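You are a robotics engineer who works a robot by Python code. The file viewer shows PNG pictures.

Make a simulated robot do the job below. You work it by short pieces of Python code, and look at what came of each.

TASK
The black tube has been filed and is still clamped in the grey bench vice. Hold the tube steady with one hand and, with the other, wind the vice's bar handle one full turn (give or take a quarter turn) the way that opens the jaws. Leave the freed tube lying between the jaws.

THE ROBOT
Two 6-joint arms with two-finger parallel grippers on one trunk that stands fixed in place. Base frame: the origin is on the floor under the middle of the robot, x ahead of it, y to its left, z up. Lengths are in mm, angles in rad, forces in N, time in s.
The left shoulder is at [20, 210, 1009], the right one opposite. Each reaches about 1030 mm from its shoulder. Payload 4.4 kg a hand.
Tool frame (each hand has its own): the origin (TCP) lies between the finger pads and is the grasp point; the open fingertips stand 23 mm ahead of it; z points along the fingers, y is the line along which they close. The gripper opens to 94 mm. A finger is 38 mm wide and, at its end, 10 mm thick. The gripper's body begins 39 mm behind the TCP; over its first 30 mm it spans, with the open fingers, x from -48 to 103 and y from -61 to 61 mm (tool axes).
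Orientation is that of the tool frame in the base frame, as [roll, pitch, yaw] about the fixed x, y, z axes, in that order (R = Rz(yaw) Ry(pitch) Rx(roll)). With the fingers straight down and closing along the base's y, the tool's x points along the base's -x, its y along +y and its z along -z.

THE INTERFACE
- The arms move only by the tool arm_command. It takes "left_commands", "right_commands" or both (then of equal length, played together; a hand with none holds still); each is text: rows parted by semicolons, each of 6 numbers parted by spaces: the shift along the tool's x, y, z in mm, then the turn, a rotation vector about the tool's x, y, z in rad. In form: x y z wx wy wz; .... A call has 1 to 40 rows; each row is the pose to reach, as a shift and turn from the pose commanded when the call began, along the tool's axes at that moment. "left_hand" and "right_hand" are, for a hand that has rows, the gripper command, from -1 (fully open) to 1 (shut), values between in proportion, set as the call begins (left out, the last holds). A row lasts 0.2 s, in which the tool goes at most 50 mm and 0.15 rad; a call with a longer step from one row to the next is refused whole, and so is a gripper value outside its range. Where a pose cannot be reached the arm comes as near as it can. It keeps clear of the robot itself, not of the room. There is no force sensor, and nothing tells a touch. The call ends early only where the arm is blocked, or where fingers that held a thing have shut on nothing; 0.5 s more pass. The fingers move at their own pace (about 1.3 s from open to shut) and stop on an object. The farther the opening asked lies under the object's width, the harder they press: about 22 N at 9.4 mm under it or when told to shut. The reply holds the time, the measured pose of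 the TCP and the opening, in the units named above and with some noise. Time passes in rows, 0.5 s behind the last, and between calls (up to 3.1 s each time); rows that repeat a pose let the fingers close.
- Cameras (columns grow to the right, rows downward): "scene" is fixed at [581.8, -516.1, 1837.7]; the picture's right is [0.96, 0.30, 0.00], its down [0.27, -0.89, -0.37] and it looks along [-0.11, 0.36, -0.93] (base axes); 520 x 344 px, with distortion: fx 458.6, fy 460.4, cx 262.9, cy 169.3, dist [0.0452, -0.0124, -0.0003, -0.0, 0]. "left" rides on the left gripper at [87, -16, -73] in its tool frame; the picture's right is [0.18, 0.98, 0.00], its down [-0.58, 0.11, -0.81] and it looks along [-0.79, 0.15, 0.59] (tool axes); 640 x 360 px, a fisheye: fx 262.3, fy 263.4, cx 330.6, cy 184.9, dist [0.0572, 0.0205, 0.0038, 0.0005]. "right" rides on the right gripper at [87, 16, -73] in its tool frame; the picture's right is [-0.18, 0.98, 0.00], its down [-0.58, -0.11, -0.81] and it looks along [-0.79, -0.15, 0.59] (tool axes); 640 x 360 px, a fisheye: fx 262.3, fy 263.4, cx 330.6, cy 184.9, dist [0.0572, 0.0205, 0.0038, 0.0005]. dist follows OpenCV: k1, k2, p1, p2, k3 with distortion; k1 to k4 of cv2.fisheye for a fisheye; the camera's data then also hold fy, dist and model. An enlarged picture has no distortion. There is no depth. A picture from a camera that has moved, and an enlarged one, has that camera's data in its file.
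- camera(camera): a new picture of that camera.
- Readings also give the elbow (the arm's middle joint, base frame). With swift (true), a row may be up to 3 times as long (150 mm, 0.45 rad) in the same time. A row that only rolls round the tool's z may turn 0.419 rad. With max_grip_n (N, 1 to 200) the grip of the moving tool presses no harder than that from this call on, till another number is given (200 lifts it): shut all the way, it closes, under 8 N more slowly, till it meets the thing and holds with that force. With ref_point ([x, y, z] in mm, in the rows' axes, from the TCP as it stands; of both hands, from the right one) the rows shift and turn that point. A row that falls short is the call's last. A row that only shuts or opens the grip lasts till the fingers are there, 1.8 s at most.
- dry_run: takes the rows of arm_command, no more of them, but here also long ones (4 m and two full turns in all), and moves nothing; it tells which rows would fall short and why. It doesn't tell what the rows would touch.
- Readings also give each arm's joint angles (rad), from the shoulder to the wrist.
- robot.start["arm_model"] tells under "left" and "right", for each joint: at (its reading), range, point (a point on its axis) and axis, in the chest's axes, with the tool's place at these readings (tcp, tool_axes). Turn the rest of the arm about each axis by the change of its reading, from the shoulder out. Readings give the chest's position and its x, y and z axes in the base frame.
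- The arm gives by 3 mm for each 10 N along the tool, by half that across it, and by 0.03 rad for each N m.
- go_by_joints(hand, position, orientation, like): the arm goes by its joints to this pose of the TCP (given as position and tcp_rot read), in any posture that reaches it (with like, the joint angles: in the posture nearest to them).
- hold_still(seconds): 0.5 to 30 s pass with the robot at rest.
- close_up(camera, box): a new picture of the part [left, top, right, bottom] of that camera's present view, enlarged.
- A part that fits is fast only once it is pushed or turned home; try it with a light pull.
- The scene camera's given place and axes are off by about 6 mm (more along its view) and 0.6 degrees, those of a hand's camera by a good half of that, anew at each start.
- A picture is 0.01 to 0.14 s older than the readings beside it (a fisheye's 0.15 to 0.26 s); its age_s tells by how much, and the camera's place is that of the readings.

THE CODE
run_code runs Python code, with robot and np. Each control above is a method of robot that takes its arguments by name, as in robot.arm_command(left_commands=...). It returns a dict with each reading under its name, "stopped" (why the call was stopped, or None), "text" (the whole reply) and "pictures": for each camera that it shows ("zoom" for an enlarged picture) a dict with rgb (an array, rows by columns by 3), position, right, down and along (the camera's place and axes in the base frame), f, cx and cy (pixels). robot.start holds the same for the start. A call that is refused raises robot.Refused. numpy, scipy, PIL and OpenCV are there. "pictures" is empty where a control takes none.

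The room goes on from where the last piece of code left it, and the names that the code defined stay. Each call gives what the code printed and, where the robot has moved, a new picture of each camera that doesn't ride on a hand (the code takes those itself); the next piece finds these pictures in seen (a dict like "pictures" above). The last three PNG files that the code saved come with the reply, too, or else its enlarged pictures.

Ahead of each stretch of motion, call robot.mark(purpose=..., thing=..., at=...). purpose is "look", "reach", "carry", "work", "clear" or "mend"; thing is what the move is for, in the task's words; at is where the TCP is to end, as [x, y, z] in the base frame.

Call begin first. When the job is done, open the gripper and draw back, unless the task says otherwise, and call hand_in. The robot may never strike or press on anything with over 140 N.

Request:
begin()

```text
The code runs in /workdir/runs/start0.
time_s: 0.0
left_position: [529.6, -3.4, 1289.7]
left_tcp_rot: [3.141, -0.001, 2.728]
left_gripper_width: 94.1
left_joint angles: [-0.719, 0.464, 0.0, 1.381, -0.262, 1.534, 0.347]
left_elbow: [206.4, 192.0, 1438.3]
right_position: [429.0, -488.2, 1319.6]
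right_tcp_rot: [3.141, 0.002, 2.73]
right_gripper_width: 94.0
right_joint angles: [0.068, 0.014, 0.0, 1.499, -0.349, 1.599, 0.328]
right_elbow: [66.6, -374.3, 1448.0]
chest position: [0.9, -0.6, 1008.5]
chest axes: [[1.0, 0.0, 0.0], [0.0, 1.0, 0.0], [0.0, 0.0, 1.0]]
at 0 s; pictures: scene
```

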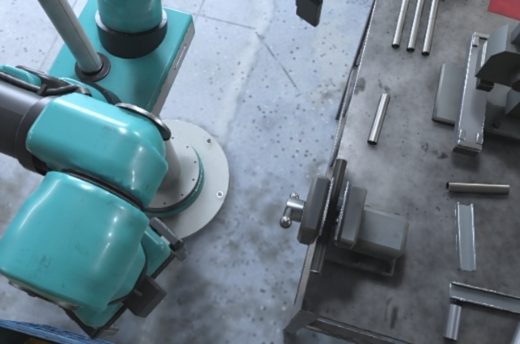

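```python
from PIL import Image
import json
print({k:v for k,v in robot.start.items() if k not in ('pictures',)})
z=robot.close_up(camera="scene", box=[260,140,420,300])
print(z['text'])
Image.fromarray(z['pictures']['zoom']['rgb']).save('z0.png')
Z0=z['pictures']['zoom']
l=robot.camera(camera="left"); r=robot.camera(camera="right")
L0=l['pictures']['left'];R0=r['pictures']['right']
Image.fromarray(L0['rgb']).save('l0.png');Image.fromarray(R0['rgb']).save('r0.png')
for p in (Z0,L0,R0): print({k:v for k,v in p.items() if k!='rgb'}, p['rgb'].shape)
```

```text
{'stopped': None, 'text': 'time_s: 0.0\nleft_position: [529.6, -3.4, 1289.7]\nleft_tcp_rot: [3.141, -0.001, 2.728]\nleft_gripper_width: 94.1\nleft_joint angles: [-0.719, 0.464, 0.0, 1.381, -0.262, 1.534, 0.347]\nleft_elbow: [206.4, 192.0, 1438.3]\nright_position: [429.0, -488.2, 1319.6]\nright_tcp_rot: [3.141, 0.002, 2.73]\nright_gripper_width: 94.0\nright_joint angles: [0.068, 0.014, 0.0, 1.499, -0.349, 1.599, 0.328]\nright_elbow: [66.6, -374.3, 1448.0]\nchest position: [0.9, -0.6, 1008.5]\nchest axes: [[1.0, 0.0, 0.0], [0.0, 1.0, 0.0], [0.0, 0.0, 1.0]]', 'time_s': 0.0, 'left_position': [529.6, -3.4, 1289.7], 'left_tcp_rot': [3.141, -0.001, 2.728], 'left_gripper_width': 94.1, 'left_joint angles': [-0.719, 0.464, 0.0, 1.381, -0.262, 1.534, 0.347], 'left_elbow': [206.4, 192.0, 1438.3], 'right_position': [429.0, -488.2, 1319.6], 'right_tcp_rot': [3.141, 0.002, 2.73], 'right_gripper_width': 94.0, 'right_joint angles': [0.068, 0.014, 0.0, 1.499, -0.349, 1.599, 0.328], 'right_elbow': [66.6, -374.3, 1448.0], 'chest position': [0.9, -0.6, 1008.5], 'chest axes': [[1.0, 0.0, 0.0], [0.0, 1.0, 0.0], [0.0, 0.0, 1.0]], 'arm_model': {'left': {'at': [-0.71995, 0.46373, 0.0, 1.38056, -0.26093, 1.53467, 0.34784], 'range': [[-2.25147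, 2.25147], [-1.46608, 2.05949], [0.0, 0.0], [0.03491, 2.56563], [-2.86234, 2.86234], [-2.00713, 2.00713], [-3.00197, 3.00197]], 'point': [[20.0, 148.4, -167.7], [20.0, 209.6, 0.0], [67.2, 213.8, 132.0], [204.9, 194.5, 431.2], [299.0, 119.5, 466.5], [530.0, -2.9, 457.4], [530.0, -2.9, 387.4]], 'axis': [[0.0, 0.3429, 0.9394], [0.6593, 0.7063, -0.2578], [0.0, 0.0, 0.0], [0.6593, 0.7063, -0.2578], [-0.724, 0.6889, 0.0361], [0.6894, 0.7244, 0.0], [-0.0001, 0.0, 1.0]], 'slides': [False, False, False, False, False, False, False], 'tcp': [530.0, -2.9, 280.4], 'tool_axes': [[-0.916, 0.4012, -0.0001], [0.4012, 0.916, 0.0], [0.0001, 0.0, -1.0]]}, 'right': {'at': [0.06877, 0.01449, 0.0, 1.49871, -0.34854, 1.59925, 0.32777], 'range': [[-2.25147, 2.25147], [-1.46608, 2.05949], [0.0, 0.0], [0.03491, 2.56563], [-2.86234, 2.86234], [-2.00713, 2.00713], [-3.00197, 3.00197]], 'point': [[20.0, -148.4, -167.7], [20.0, -209.6, 0.0], [22.0, -257.8, 131.7], [67.6, -372.8, 437.5], [183.4, -396.7, 479.7], [428.3, -488.3, 487.3], [428.4, -488.2, 417.3]], 'axis': [[0.0, 0.3429, -0.9394], [0.0688, 0.9371, 0.3421], [0.0, 0.0, 0.0], [0.0688, 0.9371, 0.3421], [0.996, -0.0842, 0.0305], [0.0842, 0.9964, 0.0007], [0.0021, 0.0006, -1.0]], 'slides': [False, False, False, False, False, False, False], 'tcp': [428.6, -488.2, 310.3], 'tool_axes': [[-0.9163, 0.4006, -0.0017], [0.4006, 0.9163, 0.0014], [0.0021, 0.0006, -1.0]]}}}
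2.18 times; it has an f, cx and cy of its own
{'position': array([ 581.8, -516.1, 1837.7]), 'right': array([0.9551, 0.2963, 0.    ]), 'down': array([ 0.2749, -0.886 , -0.3735]), 'along': array([-0.1107,  0.3567, -0.9276]), 'f': 1000.1, 'cx': 92.7, 'cy': 63.5, 'age_s': 0.079} (347, 520, 3)
{'position': array([ 445. ,   19. , 1361.7]), 'right': array([ 0.2268,  0.9739, -0.001 ]), 'down': array([ 0.5767, -0.1335,  0.806 ]), 'along': array([ 0.7848, -0.1834, -0.592 ]), 'f': 262.3, 'cx': 330.6, 'cy': 184.9, 'fy': 263.4, 'dist': array([0.0572, 0.0205, 0.0038, 0.0005]), 'model': 'fisheye', 'age_s': 0.22} (360, 640, 3)
{'position': array([ 355.5, -438.4, 1391.5]), 'right': array([0.5627, 0.8267, 0.0028]), 'down': array([ 0.4866, -0.3339,  0.8074]), 'along': array([ 0.6684, -0.4528, -0.5901]), 'f': 262.3, 'cx': 330.6, 'cy': 184.9, 'fy': 263.4, 'dist': array([0.0572, 0.0205, 0.0038, 0.0005]), 'model': 'fisheye', 'age_s': 0.212} (360, 640, 3)
at 0 s; pictures: z0.png, l0.png, r0.png
```

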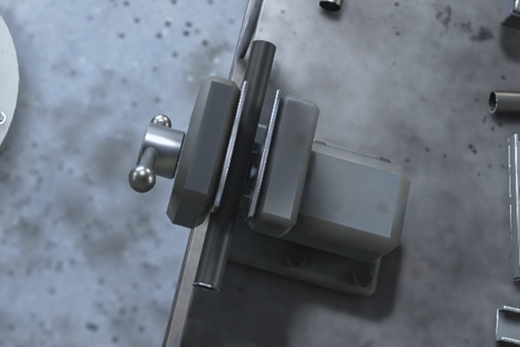

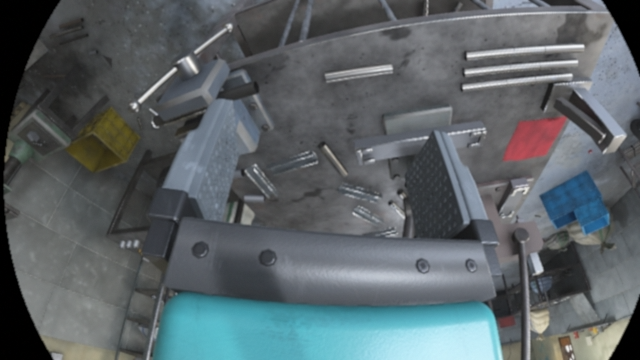

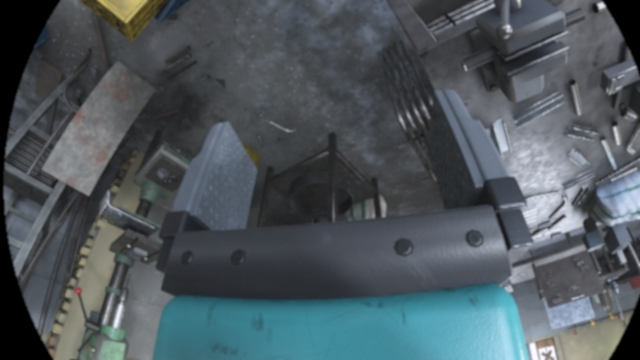

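```python
def zoom(cam, box, name=None, scale=2):
    z=robot.close_up(camera=cam, box=box)
    p=z['pictures']['zoom']
    if name:
        im=Image.fromarray(p['rgb']); im=im.resize((im.width*scale,im.height*scale),Image.BICUBIC); im.save(name)
    print(cam, z['text'], {k:(np.round(v,4).tolist() if k not in('model',) else v) for k,v in p.items() if k!='rgb'}, p['rgb'].shape)
    return p
ZS=zoom('scene',[270,150,390,280],'zs.png')
ZL=zoom('left',[120,10,280,140],'zl.png')
ZR=zoom('right',[450,0,600,110],'zr.png')
```

```text
scene 2.68 times; it has an f, cx and cy of its own {'position': [581.8, -516.1, 1837.7], 'right': [0.9551, 0.2963, 0.0], 'down': [0.2749, -0.886, -0.3735], 'along': [-0.1107, 0.3567, -0.9276], 'f': 1230.2, 'cx': 80.5, 'cy': 51.4, 'age_s': 0.079} (347, 520, 3)
left 2.64 times; it has an f, cx and cy of its own {'position': [445.0, 19.0, 1361.7], 'right': [0.2268, 0.9739, -0.001], 'down': [0.5767, -0.1335, 0.806], 'along': [0.7848, -0.1834, -0.592], 'f': 691.7, 'cx': 775.8, 'cy': 700.8, 'age_s': 0.22} (640, 640, 3)
right 2.03 times; it has an f, cx and cy of its own {'position': [355.5, -438.4, 1391.5], 'right': [0.5627, 0.8267, 0.0028], 'down': [0.4866, -0.3339, 0.8074], 'along': [0.6684, -0.4528, -0.5901], 'f': 531.3, 'cx': -262.7, 'cy': 710.4, 'age_s': 0.212} (640, 640, 3)
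at 0 s; pictures: zs.png, zl.png, zr.png
```

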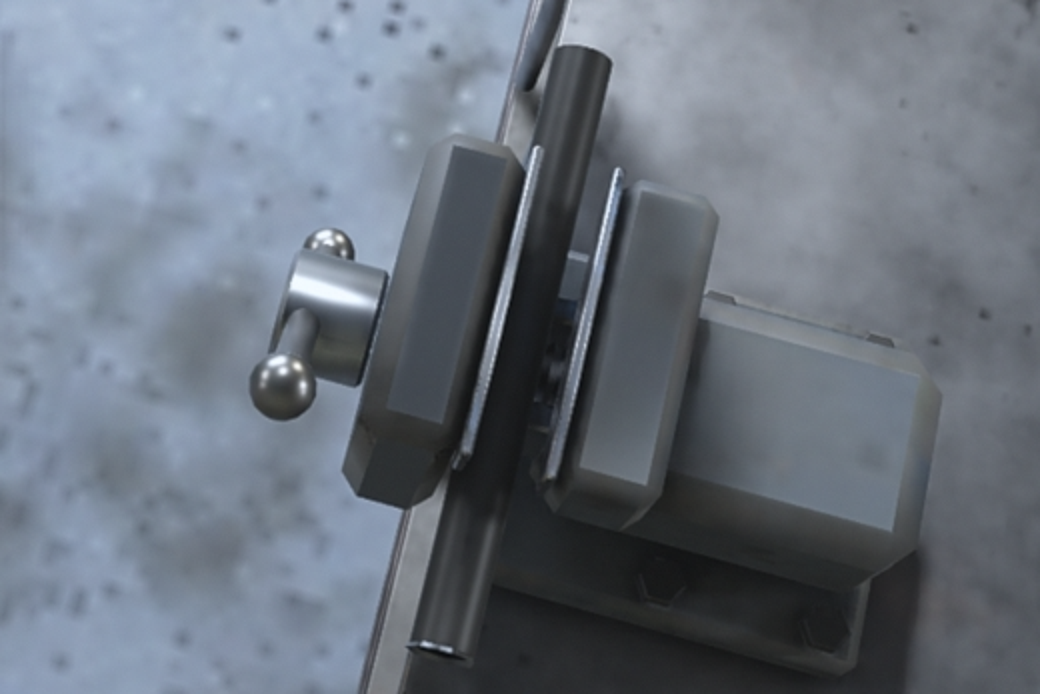

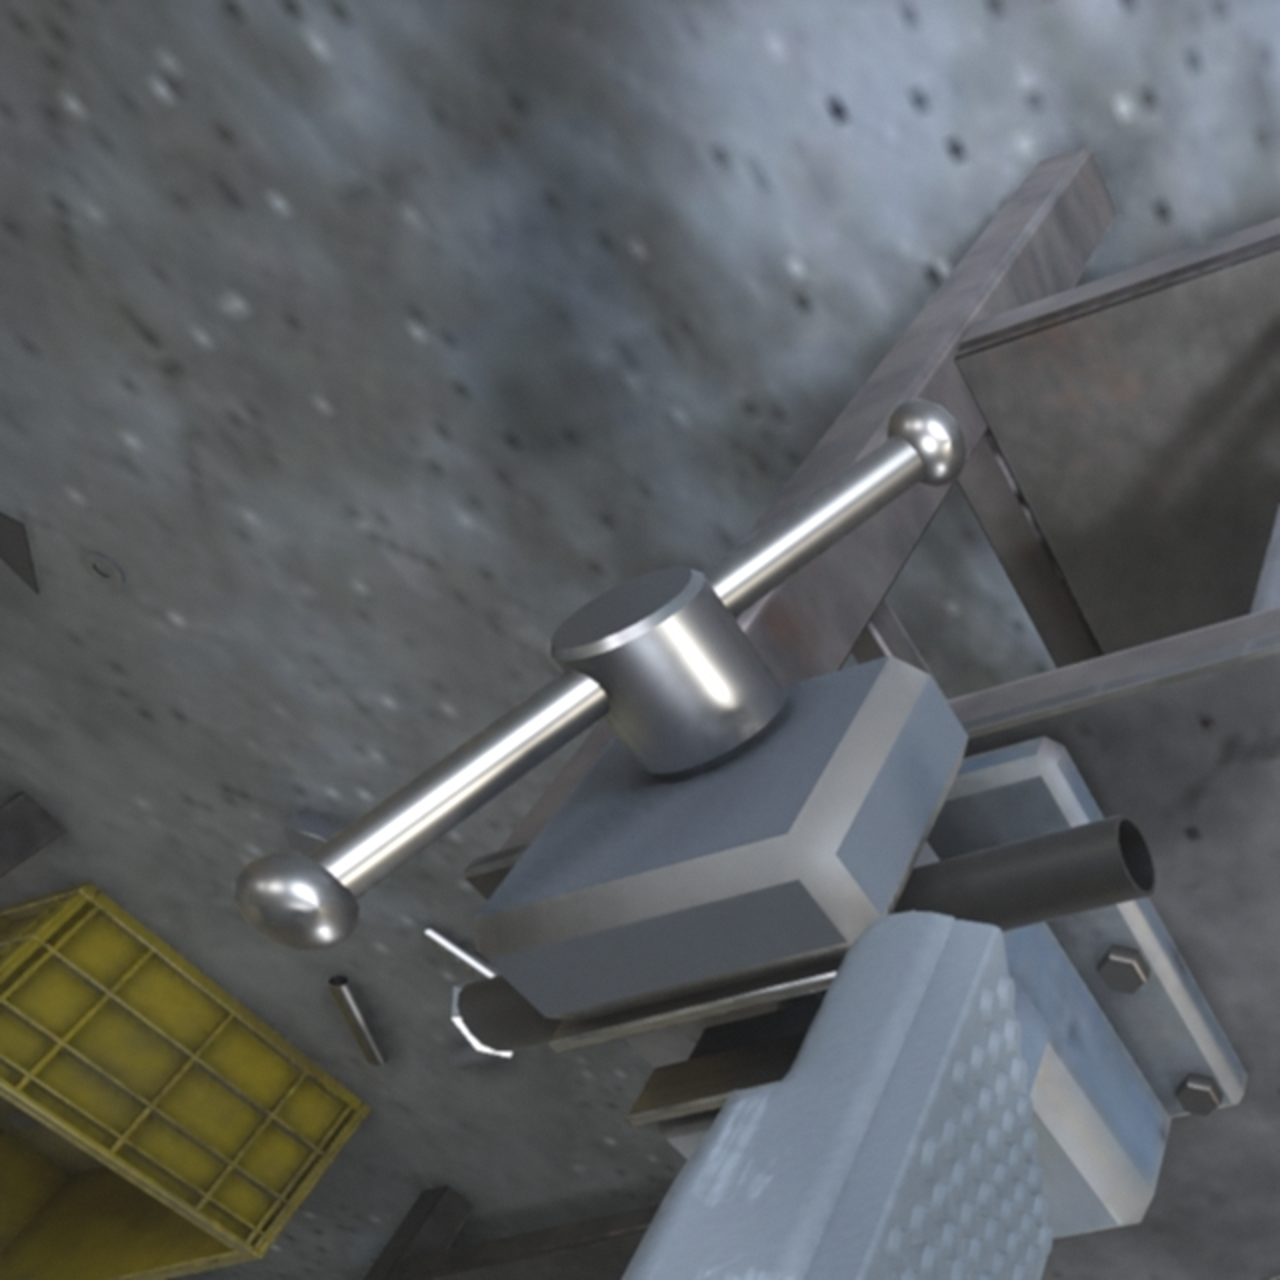

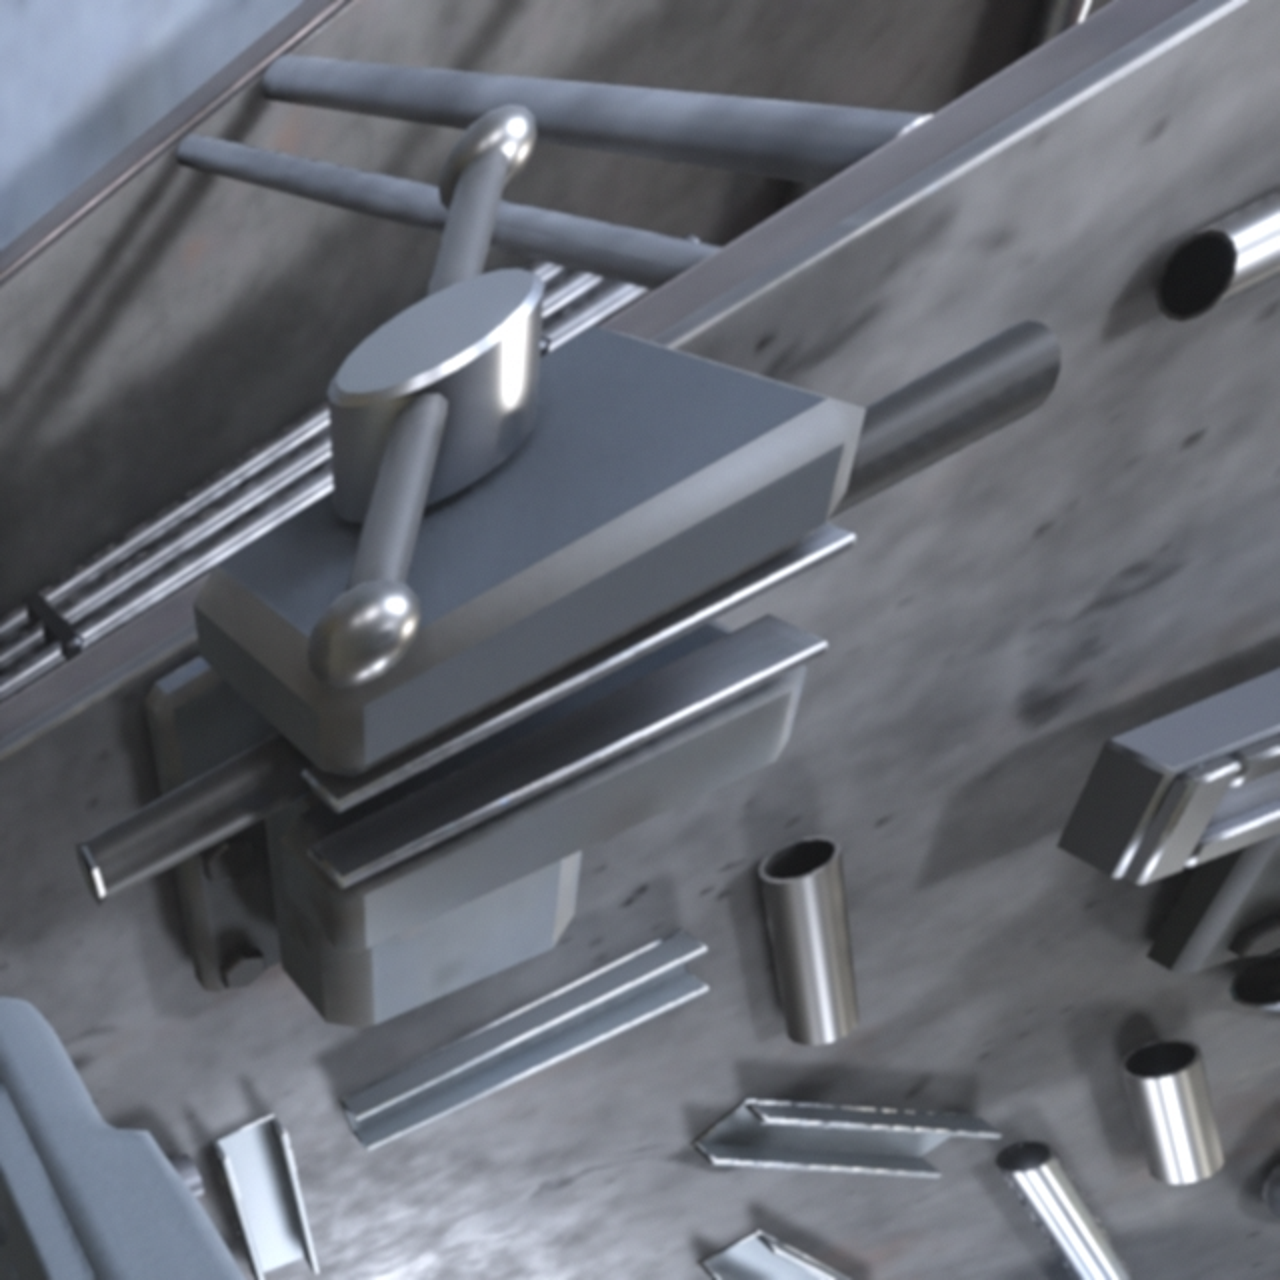

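```python
np.set_printoptions(precision=3,suppress=True,linewidth=150)
import cv2
def ray(p,u,v,scale=1):
    u=(u+0.5)/scale-0.5; v=(v+0.5)/scale-0.5
    if 'dist' in p:
        K=np.array([[p['f'],0,p['cx']],[0,p.get('fy',p['f']),p['cy']],[0,0,1]])
        if p.get('model')=='fisheye':
            x,y=cv2.fisheye.undistortPoints(np.array([[[u,v]]],float),K,np.array(p['dist']))[0,0]
        else:
            x,y=cv2.undistortPoints(np.array([[[u,v]]],float),K,np.array(p['dist']))[0,0]
    else:
        x=(u-p['cx'])/p['f']; y=(v-p['cy'])/p['f']
    d=x*np.array(p['right'])+y*np.array(p['down'])+np.array(p['along'])
    return np.array(p['position'],float), d/np.linalg.norm(d)
def tri(rays):
    A=np.zeros((3,3));b=np.zeros(3)
    for o,d in rays:
        M=np.eye(3)-np.outer(d,d);A+=M;b+=M@o
    X=np.linalg.solve(A,b)
    return X,[float(np.round(np.linalg.norm(np.cross(X-o,d)),1)) for o,d in rays]
def proj(p,X,scale=1):
    X=np.atleast_2d(X)-np.array(p['position'])
    c=np.stack([X@p['right'],X@p['down'],X@p['along']],1)
    if 'dist' in p:
        K=np.array([[p['f'],0,p['cx']],[0,p.get('fy',p['f']),p['cy']],[0,0,1]])
        if p.get('model')=='fisheye':
            uv=cv2.fisheye.projectPoints(c[None],np.zeros(3),np.zeros(3),K,np.array(p['dist']))[0][0]
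        else:
            uv=cv2.projectPoints(c,np.zeros(3),np.zeros(3),K,np.array(p['dist']))[0][:,0]
    else:
        uv=np.stack([p['f']*c[:,0]/c[:,2]+p['cx'],p['f']*c[:,1]/c[:,2]+p['cy']],1)
    return (uv+0.5)*scale-0.5
pts={'top':[(ZS,283,386),(ZL,297,900),(ZR,364,634)],
'bot':[(ZS,329,251),(ZL,926,442),(ZR,487,160)],
'hubface':[(ZL,628,608),(ZR,437,332)],
'tube+':[(ZS,584,57),(ZL,1135,858),(ZR,1040,355)],
'tube-':[(ZS,440,652),(ZL,485,1020),(ZR,92,870)],
'frontplate+':[(ZS,538,148),(ZR,855,538)],
'frontplate-':[(ZS,466,455),(ZR,340,808),(ZL,552,1046)],
'rearplate+':[(ZS,620,168),(ZR,828,645)],
'rearplate-':[(ZS,553,478),(ZR,345,882),(ZL,632,1120)],
}
P={}
for k,v in pts.items():
    rs=[ray(p,u,w,2) for p,u,w in v]
    X,e=tri(rs);P[k]=X;print(k,X,e, tri(rs[-2:]) if len(rs)>2 else '')
print(np.linalg.norm(P['top']-P['bot']),(P['top']+P['bot'])/2, P['top']-P['bot'])
```

```text
top [ 560.313 -307.403 1079.255] [3.9, 3.0, 2.9] (array([ 563.405, -309.178, 1076.432]), [0.9, 0.9])
bot [ 556.831 -198.053  893.435] [5.3, 3.0, 4.6] (array([ 560.617, -199.973,  887.143]), [0.6, 0.6])
hubface [ 553.074 -253.684  981.683] [0.9, 0.9] 
tube+ [ 626.695 -140.949 1018.667] [3.0, 2.8, 3.0] (array([ 629.265, -141.923, 1015.778]), [1.9, 1.9])
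tube- [ 632.242 -361.286 1017.262] [3.2, 3.3, 2.6] (array([ 635.695, -363.319, 1014.047]), [1.6, 1.6])
frontplate+ [ 616.532 -198.701 1061.119] [3.3, 3.3] 
frontplate- [ 621.93  -305.59  1058.746] [3.2, 2.5, 2.5] (array([ 625.166, -306.983, 1056.155]), [0.5, 0.5])
rearplate+ [ 644.582 -197.549 1060.966] [3.4, 3.4] 
rearplate- [ 650.125 -304.498 1058.213] [2.8, 2.4, 2.3] (array([ 653.221, -305.904, 1055.798]), [0.7, 0.7])
215.63515622782086 [ 558.572 -252.728  986.345] [   3.482 -109.35   185.82 ]
at 0 s; pictures: none, as the robot has not moved
```

```python
def zavg(cam, box, name=None, scale=2, n=4, gamma=1.0):
    ps=[robot.close_up(camera=cam, box=box)['pictures']['zoom'] for _ in range(n)]
    p=dict(ps[0]); a=np.mean([q['rgb'].astype(float) for q in ps],0); p['rgb']=a.astype(np.uint8)
    if name:
        b=(255*(a/255)**gamma).clip(0,255).astype(np.uint8)
        im=Image.fromarray(b); im=im.resize((im.width*scale,im.height*scale),Image.BICUBIC); im.save(name)
    print(cam, {k:(np.round(v,4).tolist() if k not in('model',) else v) for k,v in p.items() if k!='rgb'}, p['rgb'].shape)
    return p
ZS2=zavg('scene',[300,185,370,242],'zs.png',scale=3,gamma=0.6)
ZL2=zavg('left',[195,55,275,125],'zl.png',gamma=0.7)
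ZR2=zavg('right',[455,30,535,100],'zr.png',gamma=0.7)
```

```text
scene {'position': [581.8, -516.1, 1837.7], 'right': [0.9551, 0.2963, 0.0], 'down': [0.2749, -0.886, -0.3735], 'along': [-0.1107, 0.3567, -0.9276], 'f': 2802.0, 'cx': -179.5, 'cy': -95.4, 'age_s': 0.079} (347, 520, 3)
left {'position': [445.0, 19.0, 1361.7], 'right': [0.2268, 0.9739, -0.001], 'down': [0.5767, -0.1335, 0.806], 'along': [0.7848, -0.1834, -0.592], 'f': 1675.5, 'cx': 1004.4, 'cy': 994.6, 'age_s': 0.22} (640, 640, 3)
right {'position': [355.5, -438.4, 1391.5], 'right': [0.5627, 0.8267, 0.0028], 'down': [0.4866, -0.3339, 0.8074], 'along': [0.6684, -0.4528, -0.5901], 'f': 1230.7, 'cx': -641.2, 'cy': 1020.8, 'age_s': 0.212} (640, 640, 3)
at 0 s; pictures: zs.png, zl.png, zr.png
```

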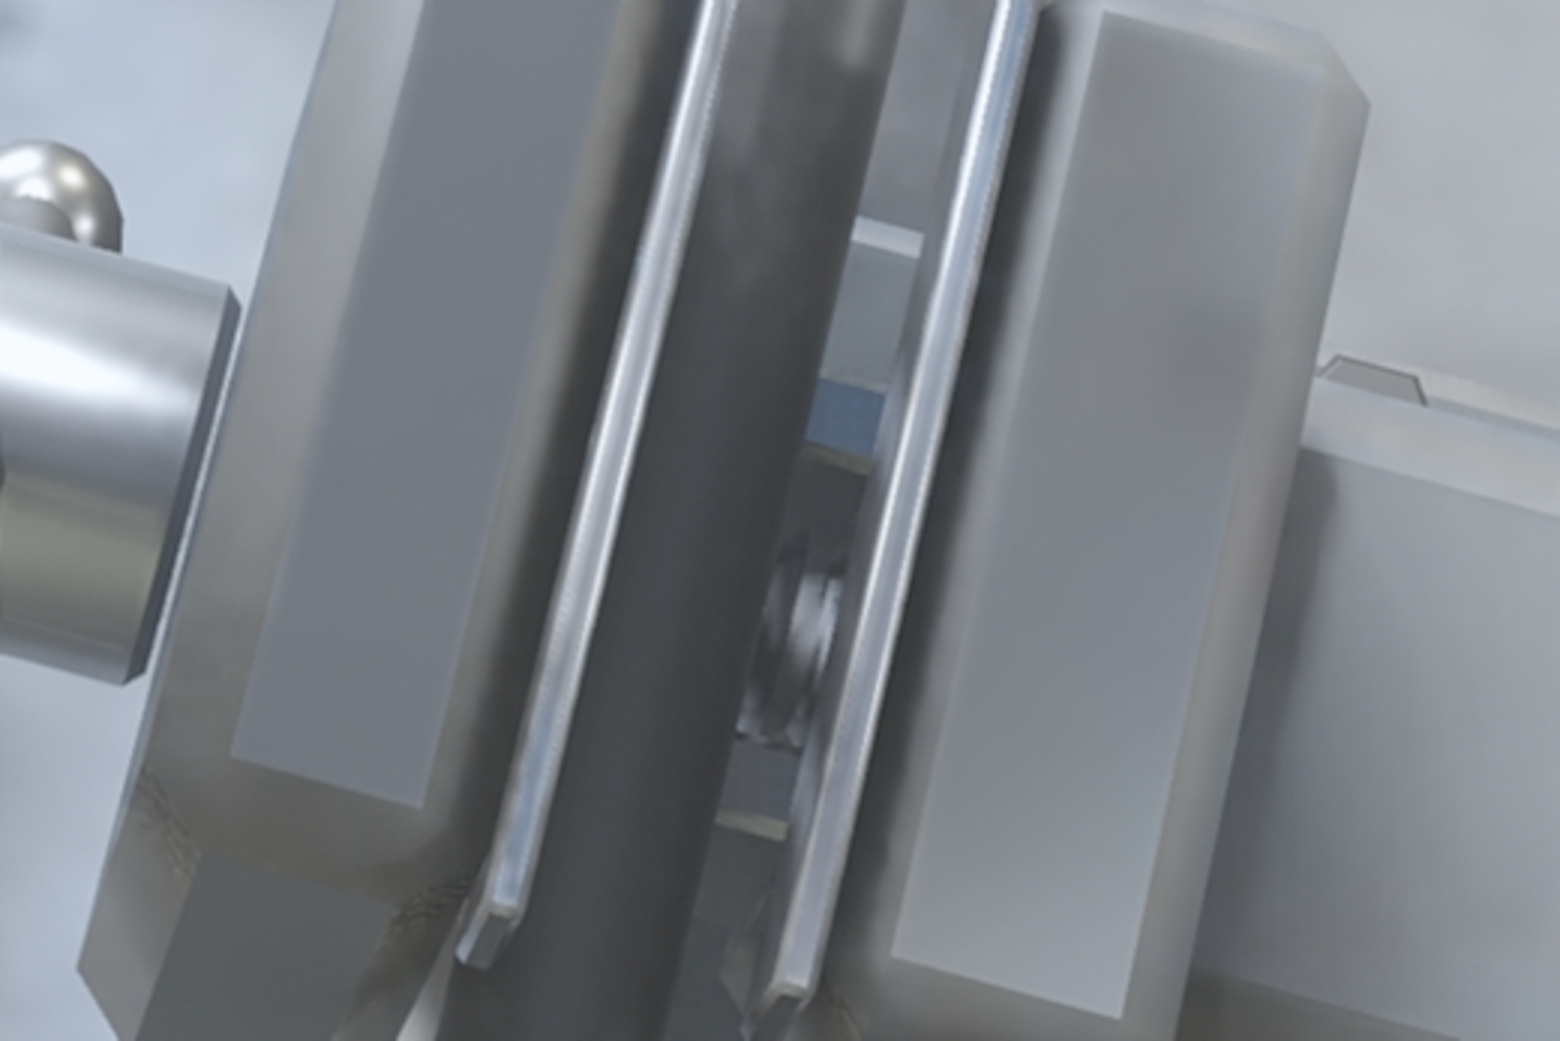

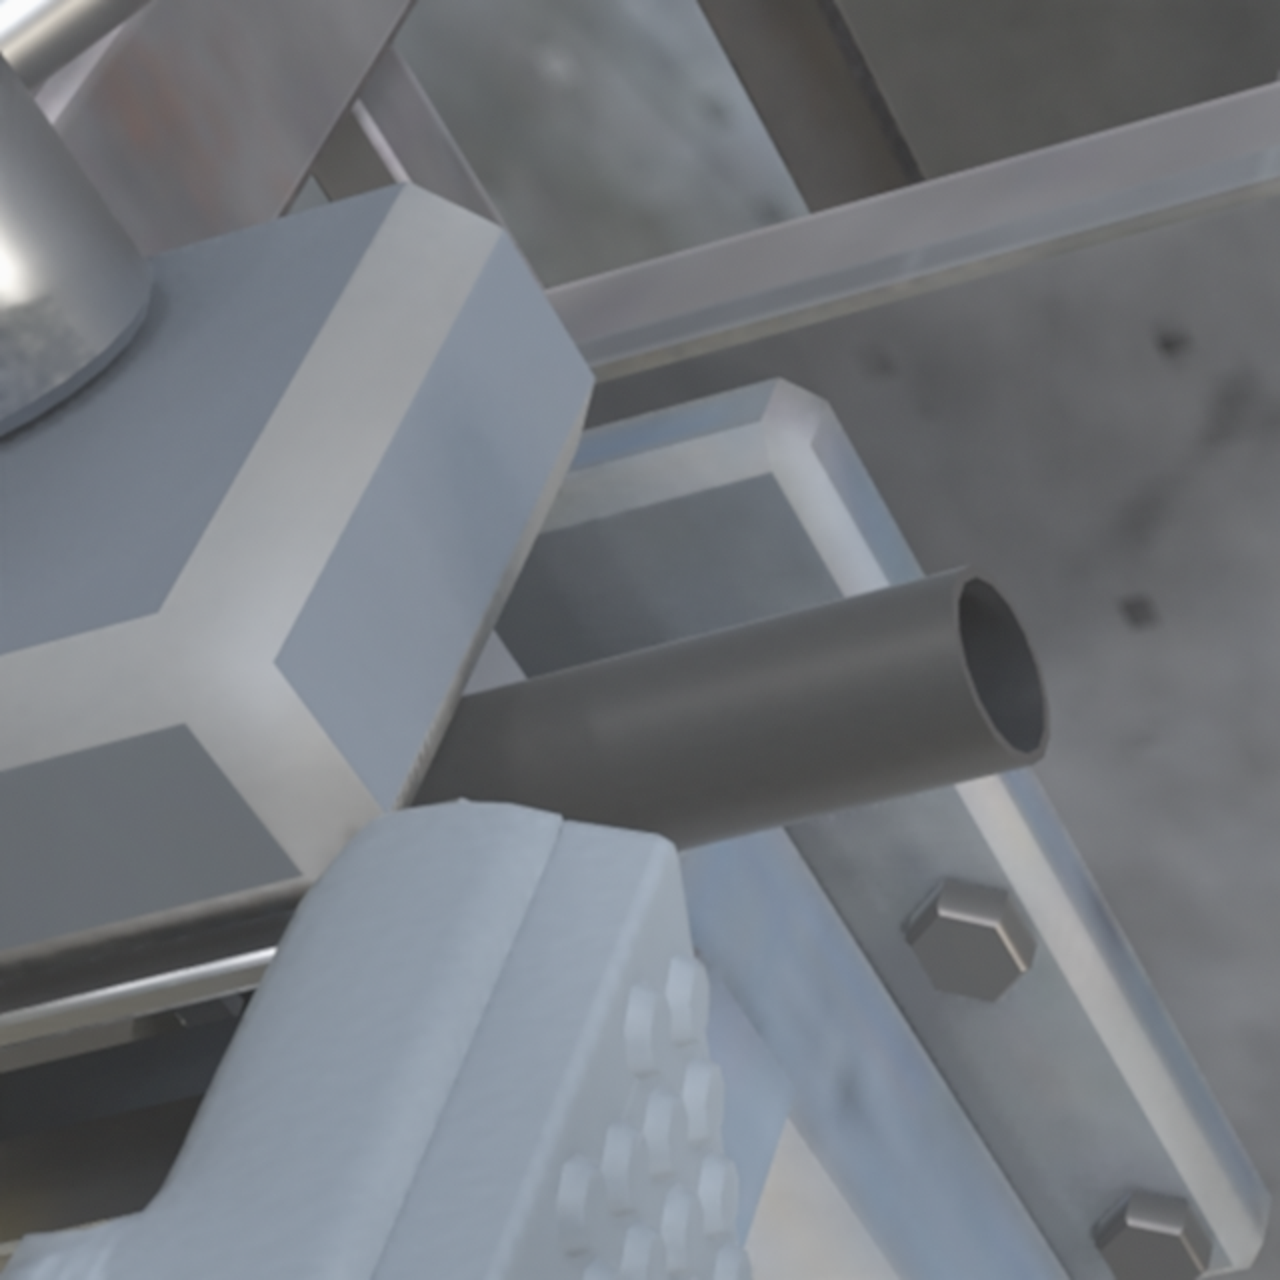

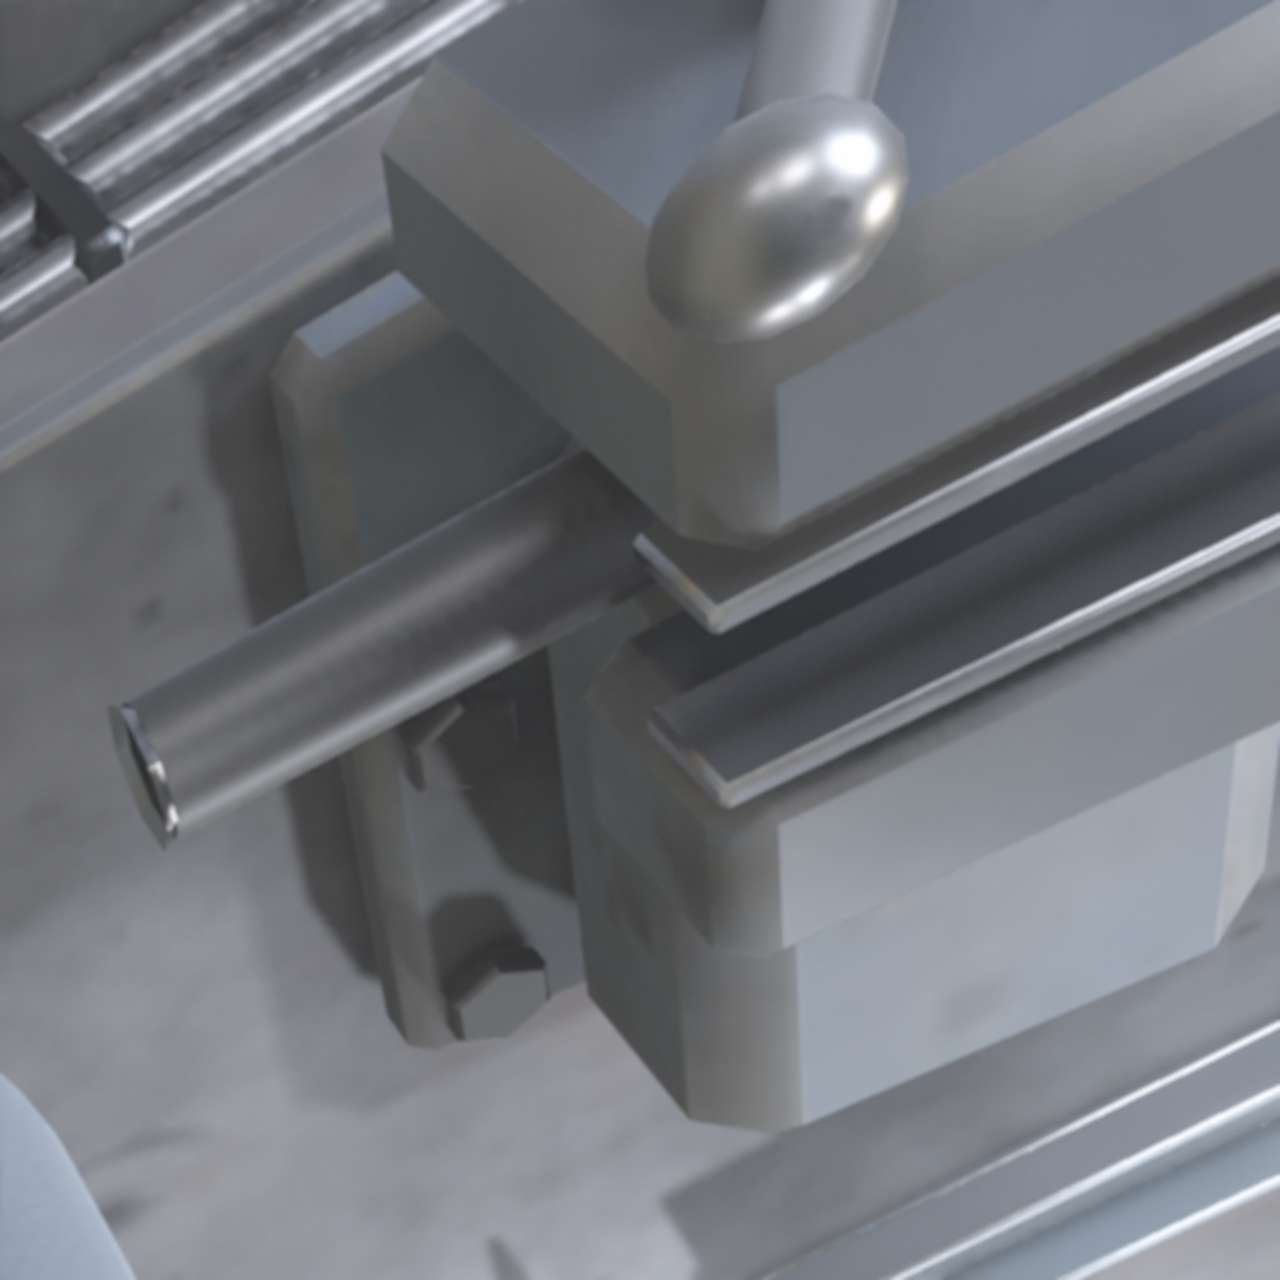

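```python
from scipy.optimize import least_squares
from scipy.spatial.transform import Rotation as Rot
obs={
'top':[('s',ZS,283,386,2),('l',ZL,298,899,2),('r',ZR2,776,219,2)],
'bot':[('s',ZS,329,253,2),('l',ZL,926,442,2),('r',ZR,487,160,2)],
'tube+':[('s',ZS,584,57,2),('l',ZL2,1002,666,2)],
'tube-':[('s',ZS,440,653,2),('r',ZR2,143,775,2)],
'f--':[('s',ZS2,232,755,3),('r',ZR2,779,386,2),('l',ZL,492,962,2)],
'f+-':[('s',ZS2,423,807,3),('r',ZR2,782,527,2),('l',ZL,553,1017,2)],
'f-+':[('s',ZS,454,147,2),('l',ZL2,185,724,2),('r',ZR,843,443,2)],
'f++':[('s',ZS,503,157,2),('l',ZL2,303,876,2),('r',ZR,829,512,2)],
'r--':[('s',ZS2,892,955,3),('r',ZR2,780,824,2)],
'r+-':[('s',ZS2,1122,1016,3),('r',ZR2,782,948,2)],
'fp+':[('s',ZS,538,148,2),('r',ZR,855,538,2)],
'fp-':[('s',ZS2,503,908,3),('r',ZR2,718,618,2),('l',ZL,552,1046,2)],
'rp+':[('s',ZS,620,168,2),('r',ZR,828,645,2)],
'rp-':[('s',ZS2,790,990,3),('r',ZR2,728,795,2),('l',ZL,632,1120,2)],
'hubface':[('l',ZL,628,608,2),('r',ZR,437,332,2)],
}
def adj(p,d):
    q=dict(p);R=Rot.from_rotvec(d[3:]).as_matrix()
    q['position']=np.array(p['position'])+d[:3]
    for k in('right','down','along'): q[k]=R@np.array(p[k])
    return q
keys=list(obs)
X0=np.array([tri([ray(p,u,v,s) for c,p,u,v,s in obs[k]])[0] for k in keys])
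ci={'s':0,'l':1,'r':2}
def res(x):
    D=x[:18].reshape(3,6);X=x[18:].reshape(-1,3);r=[]
    for i,k in enumerate(keys):
        for c,p,u,v,s in obs[k]:
            o,d=ray(adj(p,D[ci[c]]),u,v,s); r+=list(np.cross(X[i]-o,d)/0.5)
    r+=list(D[0,:3]/4)+list(D[0,3:]/0.006)
    for j in(1,2): r+=list(D[j,:3]/2)+list(D[j,3:]/0.0035)
    return np.array(r)
s=least_squares(res,np.r_[np.zeros(18),X0.ravel()])
D=s.x[:18].reshape(3,6);print(D, s.cost)
P=dict(zip(keys,s.x[18:].reshape(-1,3)))
for k in keys: print(k,P[k])
print('centre',(P['top']+P['bot'])/2,P['top']-P['bot'],np.linalg.norm(P['top']-P['bot']))
for a,b in(('tube+','tube-'),('f-+','f--'),('f++','f+-'),('fp+','fp-'),('rp+','rp-'),('bot','top')):
    d=P[a]-P[b];print(a,np.arctan2(-d[0],d[1]),d)
def onz(p,u,v,s,z,ax=2):
    o,d=ray(p,u,v,s);return o+d*(z-o[ax])/d[ax]
S=adj(ZS,D[0]);S2=adj(ZS2,D[0]);La=adj(ZL2,D[1]);Ra=adj(ZR2,D[2])
print('tube edges',onz(S,556,52,2,1016),onz(S,612,65,2,1016),onz(S,414,630,2,1016),onz(S,476,645,2,1016))
print('hub',onz(S,300,250,2,982),onz(S,388,272,2,982),onz(S,358,386,2,982))
print('ball',onz(S,250,386,2,1077),onz(S,316,386,2,1077))
print('bar',onz(S,279,345,2,1045),onz(S,312,352,2,1045))
for z in (920,930,940,950): print(z,'base corner +',onz(La,772,472,2,z),'-',onz(Ra,342,402,2,z),'bolt+',onz(La,1155,1250,2,z+6),'bolt-',onz(Ra,503,1003,2,z+6), onz(S,826,626,2,z+6))
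for z in (960,970,980,990,1000): print(z,[onz(S2,u,v,3,z).round(0).tolist() for u,v in((850,385),(838,452),(770,742),(752,820))])
```

```text
[[ 3.8    0.531 -1.809 -0.005 -0.004  0.001]
 [-1.439  0.074 -0.302 -0.001 -0.001 -0.001]
 [ 0.489 -0.207  0.754  0.003  0.001 -0.002]] 11.60932774627974
top [ 563.002 -308.995 1077.089]
bot [ 559.933 -199.49   889.587]
tube+ [ 630.64  -142.497 1014.995]
tube- [ 636.187 -363.518 1013.844]
f-- [ 597.107 -300.403 1056.983]
f+- [ 616.025 -299.824 1056.462]
f-+ [ 594.495 -206.55  1057.456]
f++ [ 611.471 -205.406 1057.862]
r-- [ 661.219 -300.759 1057.324]
r+- [ 683.273 -300.274 1057.234]
fp+ [ 621.736 -198.44  1057.169]
fp- [ 624.706 -307.148 1056.698]
rp+ [ 649.929 -197.375 1057.187]
rp- [ 652.854 -306.471 1056.411]
hubface [ 552.465 -253.25   983.308]
centre [ 561.467 -254.242  983.338] [   3.069 -109.504  187.502] 217.15836632315705
tube+ 0.02509161178025734 [ -5.547 221.021   1.151]
f-+ 0.02781777626346584 [-2.611 93.853  0.473]
f++ 0.04820150217373986 [-4.555 94.418  1.399]
fp+ 0.027308820778252037 [ -2.969 108.708   0.471]
rp+ 0.026808379365869297 [ -2.925 109.096   0.776]
bot 0.028019167118463584 [  -3.069  109.504 -187.502]
tube edges [ 620.867 -143.796 1016.   ] [ 641.383 -142.724 1016.   ] [ 625.917 -359.201 1016.   ] [ 646.72 -357.86 1016.  ]
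hub [ 552.024 -232.335  982.   ] [ 584.892 -230.89   982.   ] [ 585.946 -275.207  982.   ]
ball [ 553.183 -312.146 1077.   ] [ 573.181 -305.914 1077.   ]
bar [ 557.039 -287.238 1045.   ] [ 568.19  -286.286 1045.   ]
920 base corner + [ 647.153 -204.265  920.   ] - [ 656.076 -305.591  920.   ] bolt+ [ 783.714 -209.333  926.   ] bolt- [ 793.335 -293.652  926.   ] [ 774.385 -295.657  926.   ]
930 base corner + [ 642.541 -199.205  930.   ] - [ 649.722 -308.408  930.   ] bolt+ [ 775.901 -204.087  936.   ] bolt- [ 783.955 -296.761  936.   ] [ 772.31  -298.074  936.   ]
940 base corner + [ 637.928 -194.145  940.   ] - [ 643.368 -311.225  940.   ] bolt+ [ 768.089 -198.841  946.   ] bolt- [ 774.575 -299.87   946.   ] [ 770.235 -300.491  946.   ]
950 base corner + [ 633.316 -189.085  950.   ] - [ 637.013 -314.041  950.   ] bolt+ [ 760.276 -193.595  956.   ] bolt- [ 765.195 -302.979  956.   ] [ 768.161 -302.908  956.   ]
960 [[651.0, -214.0, 960.0], [652.0, -222.0, 960.0], [653.0, -255.0, 960.0], [653.0, -264.0, 960.0]]
970 [[651.0, -217.0, 970.0], [651.0, -225.0, 970.0], [652.0, -258.0, 970.0], [652.0, -267.0, 970.0]]
980 [[650.0, -221.0, 980.0], [650.0, -228.0, 980.0], [651.0, -261.0, 980.0], [651.0, -270.0, 980.0]]
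990 [[649.0, -224.0, 990.0], [650.0, -232.0, 990.0], [650.0, -264.0, 990.0], [651.0, -273.0, 990.0]]
1000 [[648.0, -228.0, 1000.0], [649.0, -235.0, 1000.0], [650.0, -267.0, 1000.0], [650.0, -276.0, 1000.0]]
at 0 s; pictures: none, as the robot has not moved
```

```python
AM=robot.start['arm_model']; CH=np.array([0.0,0.0,1009.0])
def fk(hand,q,allp=False):
    m=AM[hand];R=np.eye(3);t=np.zeros(3);pts=[]
    for i in range(7):
        ax=np.array(m['axis'][i]);p=np.array(m['point'][i])
        pts.append(R@p+t+CH)
        if np.linalg.norm(ax)<0.5: continue
        Ri=Rot.from_rotvec(ax/np.linalg.norm(ax)*(q[i]-m['at'][i])).as_matrix()
        t=R@(p-Ri@p)+t;R=R@Ri
    T=np.array(m['tool_axes']).T
    U,_,V=np.linalg.svd(T);T=U@V
    out=(R@np.array(m['tcp'])+t+CH,R@T)
    return out+(np.array(pts),) if allp else out
IDX=[0,1,3,4,5,6]
def ik(hand,p,R,q0):
    def f(x):
        q=np.zeros(7);q[IDX]=x;pp,RR=fk(hand,q)
        return np.r_[(pp-p)/200,Rot.from_matrix(RR@R.T).as_rotvec()]
    s=least_squares(f,np.array(q0)[IDX],method='lm');q=np.zeros(7);q[IDX]=s.x
    return q,np.linalg.norm(s.fun)
for h in('left','right'):
    p,R=fk(h,robot.start[h+'_joint angles']);print(p,Rot.from_matrix(R).as_euler('xyz'))
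C=np.array([561.5,-254.2,983.3]);yaw=0.027
A=np.array([np.cos(yaw),np.sin(yaw),0]);Yv=np.array([-np.sin(yaw),np.cos(yaw),0]);Zv=np.array([0,0,1.])
def udir(th): return np.cos(th)*Zv+np.sin(th)*Yv   # th grows anticlockwise seen from the robot
th_top=np.radians(-30.3)
def hpose(th,r,sgn,back=10,lag=0):
    u=udir(th);x=sgn*udir(th+lag);R=np.stack([x,np.cross(A,x),A],1)
    return C+r*u-back*A,R
for name,th0 in(('top',th_top),('bot',th_top+np.pi)):
  for sgn in(1,-1):
    q=np.array([0,0.3,0,2.2,0,-1.0,0]);print(name,sgn)
    for k in range(0,361,10):
        p,R=hpose(th0+np.radians(k),80,sgn)
        q,e=ik('right',p,R,q)
        if k==0: q[6]=(q[6]-0)%(2*np.pi)
        if k%30==0: print(k,q,round(e,4),fk('right',q,True)[2][3].round(0))
```

```text
[ 530.468   -2.47  1289.016] [3.141 0.    2.729]
[ 428.543 -488.009 1319.537] [3.14  0.002 2.73 ]
top 1
0 [-0.002  0.389  0.     2.482 -0.024 -1.291  3.327] 0.0 [ 235. -352. 1401.]
30 [-0.119  0.393  0.     2.478  0.097 -1.293  2.771] 0.0 [ 235. -328. 1409.]
60 [-0.213  0.457  0.     2.476  0.192 -1.357  2.234] 0.0 [ 258. -299. 1404.]
90 [-0.261  0.564  0.     2.475  0.237 -1.462  1.726] 0.0 [ 295. -269. 1385.]
120 [-0.252  0.683  0.     2.474  0.227 -1.577  1.23 ] 0.0 [ 337. -248. 1353.]
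150 [-0.188  0.781  0.     2.474  0.164 -1.673  0.721] 0.0 [ 372. -251. 1317.]
180 [-0.083  0.829  0.     2.475  0.059 -1.724  0.188] 0.0 [ 391. -279. 1288.]
210 [ 0.034  0.816  0.     2.478 -0.059 -1.713 -0.354] 0.0 [ 388. -321. 1278.]
240 [ 0.129  0.748  0.     2.48  -0.155 -1.648 -0.882] 0.0 [ 365. -360. 1289.]
270 [ 0.177  0.647  0.     2.482 -0.203 -1.549 -1.389] 0.0 [ 330. -381. 1317.]
300 [ 0.168  0.536  0.     2.483 -0.195 -1.442 -1.892] 0.0 [ 290. -383. 1351.]
330 [ 0.103  0.442  0.     2.484 -0.131 -1.348 -2.411] 0.0 [ 256. -371. 1381.]
360 [-0.002  0.389  0.     2.482 -0.024 -1.291 -2.956] 0.0 [ 235. -352. 1401.]
top -1
0 [-0.003  0.389  0.     2.482 -0.023 -1.29   0.185] 0.0 [ 235. -352. 1401.]
30 [-0.119  0.393  0.     2.478  0.098 -1.293 -0.371] 0.0 [ 235. -328. 1409.]
60 [-0.213  0.457  0.     2.476  0.192 -1.357 -0.908] 0.0 [ 258. -299. 1404.]
90 [-0.261  0.564  0.     2.475  0.237 -1.462 -1.416] 0.0 [ 295. -269. 1385.]
120 [-0.252  0.683  0.     2.474  0.227 -1.577 -1.912] 0.0 [ 337. -248. 1353.]
150 [-0.188  0.781  0.     2.474  0.163 -1.673 -2.421] 0.0 [ 372. -251. 1317.]
180 [-0.083  0.829  0.     2.475  0.058 -1.724 -2.953] 0.0 [ 391. -279. 1288.]
210 [ 0.034  0.815  0.     2.478 -0.06  -1.713 -3.495] 0.0 [ 388. -321. 1278.]
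240 [ 0.129  0.748  0.     2.48  -0.155 -1.647 -4.023] 0.0 [ 365. -360. 1289.]
270 [ 0.177  0.647  0.     2.482 -0.203 -1.549 -4.531] 0.0 [ 329. -381. 1317.]
300 [ 0.168  0.536  0.     2.483 -0.195 -1.441 -5.034] 0.0 [ 290. -383. 1351.]
330 [ 0.103  0.442  0.     2.484 -0.131 -1.347 -5.553] 0.0 [ 256. -371. 1381.]
360 [-0.003  0.389  0.     2.482 -0.023 -1.29  -6.098] 0.0 [ 235. -352. 1401.]
bot 1
0 [-0.083  0.829  0.     2.475  0.059 -1.724  0.188] 0.0 [ 391. -279. 1288.]
30 [ 0.034  0.816  0.     2.478 -0.059 -1.713 -0.354] 0.0 [ 388. -321. 1278.]
60 [ 0.129  0.748  0.     2.48  -0.155 -1.648 -0.882] 0.0 [ 365. -360. 1289.]
90 [ 0.177  0.647  0.     2.482 -0.203 -1.549 -1.389] 0.0 [ 330. -381. 1317.]
120 [ 0.168  0.536  0.     2.483 -0.195 -1.442 -1.892] 0.0 [ 290. -383. 1351.]
150 [ 0.103  0.442  0.     2.484 -0.131 -1.348 -2.411] 0.0 [ 256. -371. 1381.]
180 [-0.002  0.389  0.     2.482 -0.024 -1.291 -2.956] 0.0 [ 235. -352. 1401.]
210 [-0.119  0.393  0.     2.478  0.097 -1.293 -3.512] 0.0 [ 235. -328. 1409.]
240 [-0.213  0.457  0.     2.476  0.192 -1.357 -4.049] 0.0 [ 258. -299. 1404.]
270 [-0.261  0.564  0.     2.475  0.237 -1.462 -4.558] 0.0 [ 295. -269. 1385.]
300 [-0.252  0.683  0.     2.474  0.227 -1.577 -5.054] 0.0 [ 337. -248. 1353.]
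330 [-0.188  0.781  0.     2.474  0.164 -1.673 -5.562] 0.0 [ 372. -251. 1317.]
360 [-0.083  0.829  0.     2.475  0.059 -1.724 -6.095] 0.0 [ 391. -279. 1288.]
bot -1
0 [-0.083  0.829  0.     2.475  0.058 -1.724  3.33 ] 0.0 [ 391. -279. 1288.]
30 [ 0.034  0.815  0.     2.478 -0.06  -1.713  2.788] 0.0 [ 388. -321. 1278.]
60 [ 0.129  0.748  0.     2.48  -0.155 -1.647  2.26 ] 0.0 [ 365. -360. 1289.]
90 [ 0.177  0.647  0.     2.482 -0.203 -1.549  1.752] 0.0 [ 329. -381. 1317.]
120 [ 0.168  0.536  0.     2.483 -0.195 -1.441  1.25 ] 0.0 [ 290. -383. 1351.]
150 [ 0.103  0.442  0.     2.484 -0.131 -1.347  0.73 ] 0.0 [ 256. -371. 1381.]
180 [-0.003  0.389  0.     2.482 -0.023 -1.29   0.185] 0.0 [ 235. -352. 1401.]
210 [-0.119  0.393  0.     2.478  0.098 -1.293 -0.371] 0.0 [ 235. -328. 1409.]
240 [-0.213  0.457  0.     2.476  0.192 -1.357 -0.908] 0.0 [ 258. -299. 1404.]
270 [-0.261  0.564  0.     2.475  0.237 -1.462 -1.416] 0.0 [ 295. -269. 1385.]
300 [-0.252  0.683  0.     2.474  0.227 -1.577 -1.912] 0.0 [ 337. -248. 1353.]
330 [-0.188  0.781  0.     2.474  0.163 -1.673 -2.421] 0.0 [ 372. -251. 1317.]
360 [-0.083  0.829  0.     2.475  0.058 -1.724 -2.953] 0.0 [ 391. -279. 1288.]
at 0 s; pictures: none, as the robot has not moved
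```

```python
Image.fromarray(L0['rgb']).resize((1920,1080),Image.BICUBIC).save('l0.png')
ZS3=zavg('scene',[290,0,480,180],'zs.png',scale=3)
ZL3=zavg('left',[230,0,420,130],'zl.png',scale=2)
```

```text
scene {'position': [581.8, -516.1, 1837.7], 'right': [0.9551, 0.2963, 0.0], 'down': [0.2749, -0.886, -0.3735], 'along': [-0.1107, 0.3567, -0.9276], 'f': 891.9, 'cx': 24.6, 'cy': 325.8, 'age_s': 0.079} (347, 520, 3)
left {'position': [445.0, 19.0, 1361.7], 'right': [0.2268, 0.9739, -0.001], 'down': [0.5767, -0.1335, 0.806], 'along': [0.7848, -0.1834, -0.592], 'f': 735.4, 'cx': 340.2, 'cy': 708.8, 'age_s': 0.22} (640, 640, 3)
at 0 s; pictures: l0.png, zs.png, zl.png
```

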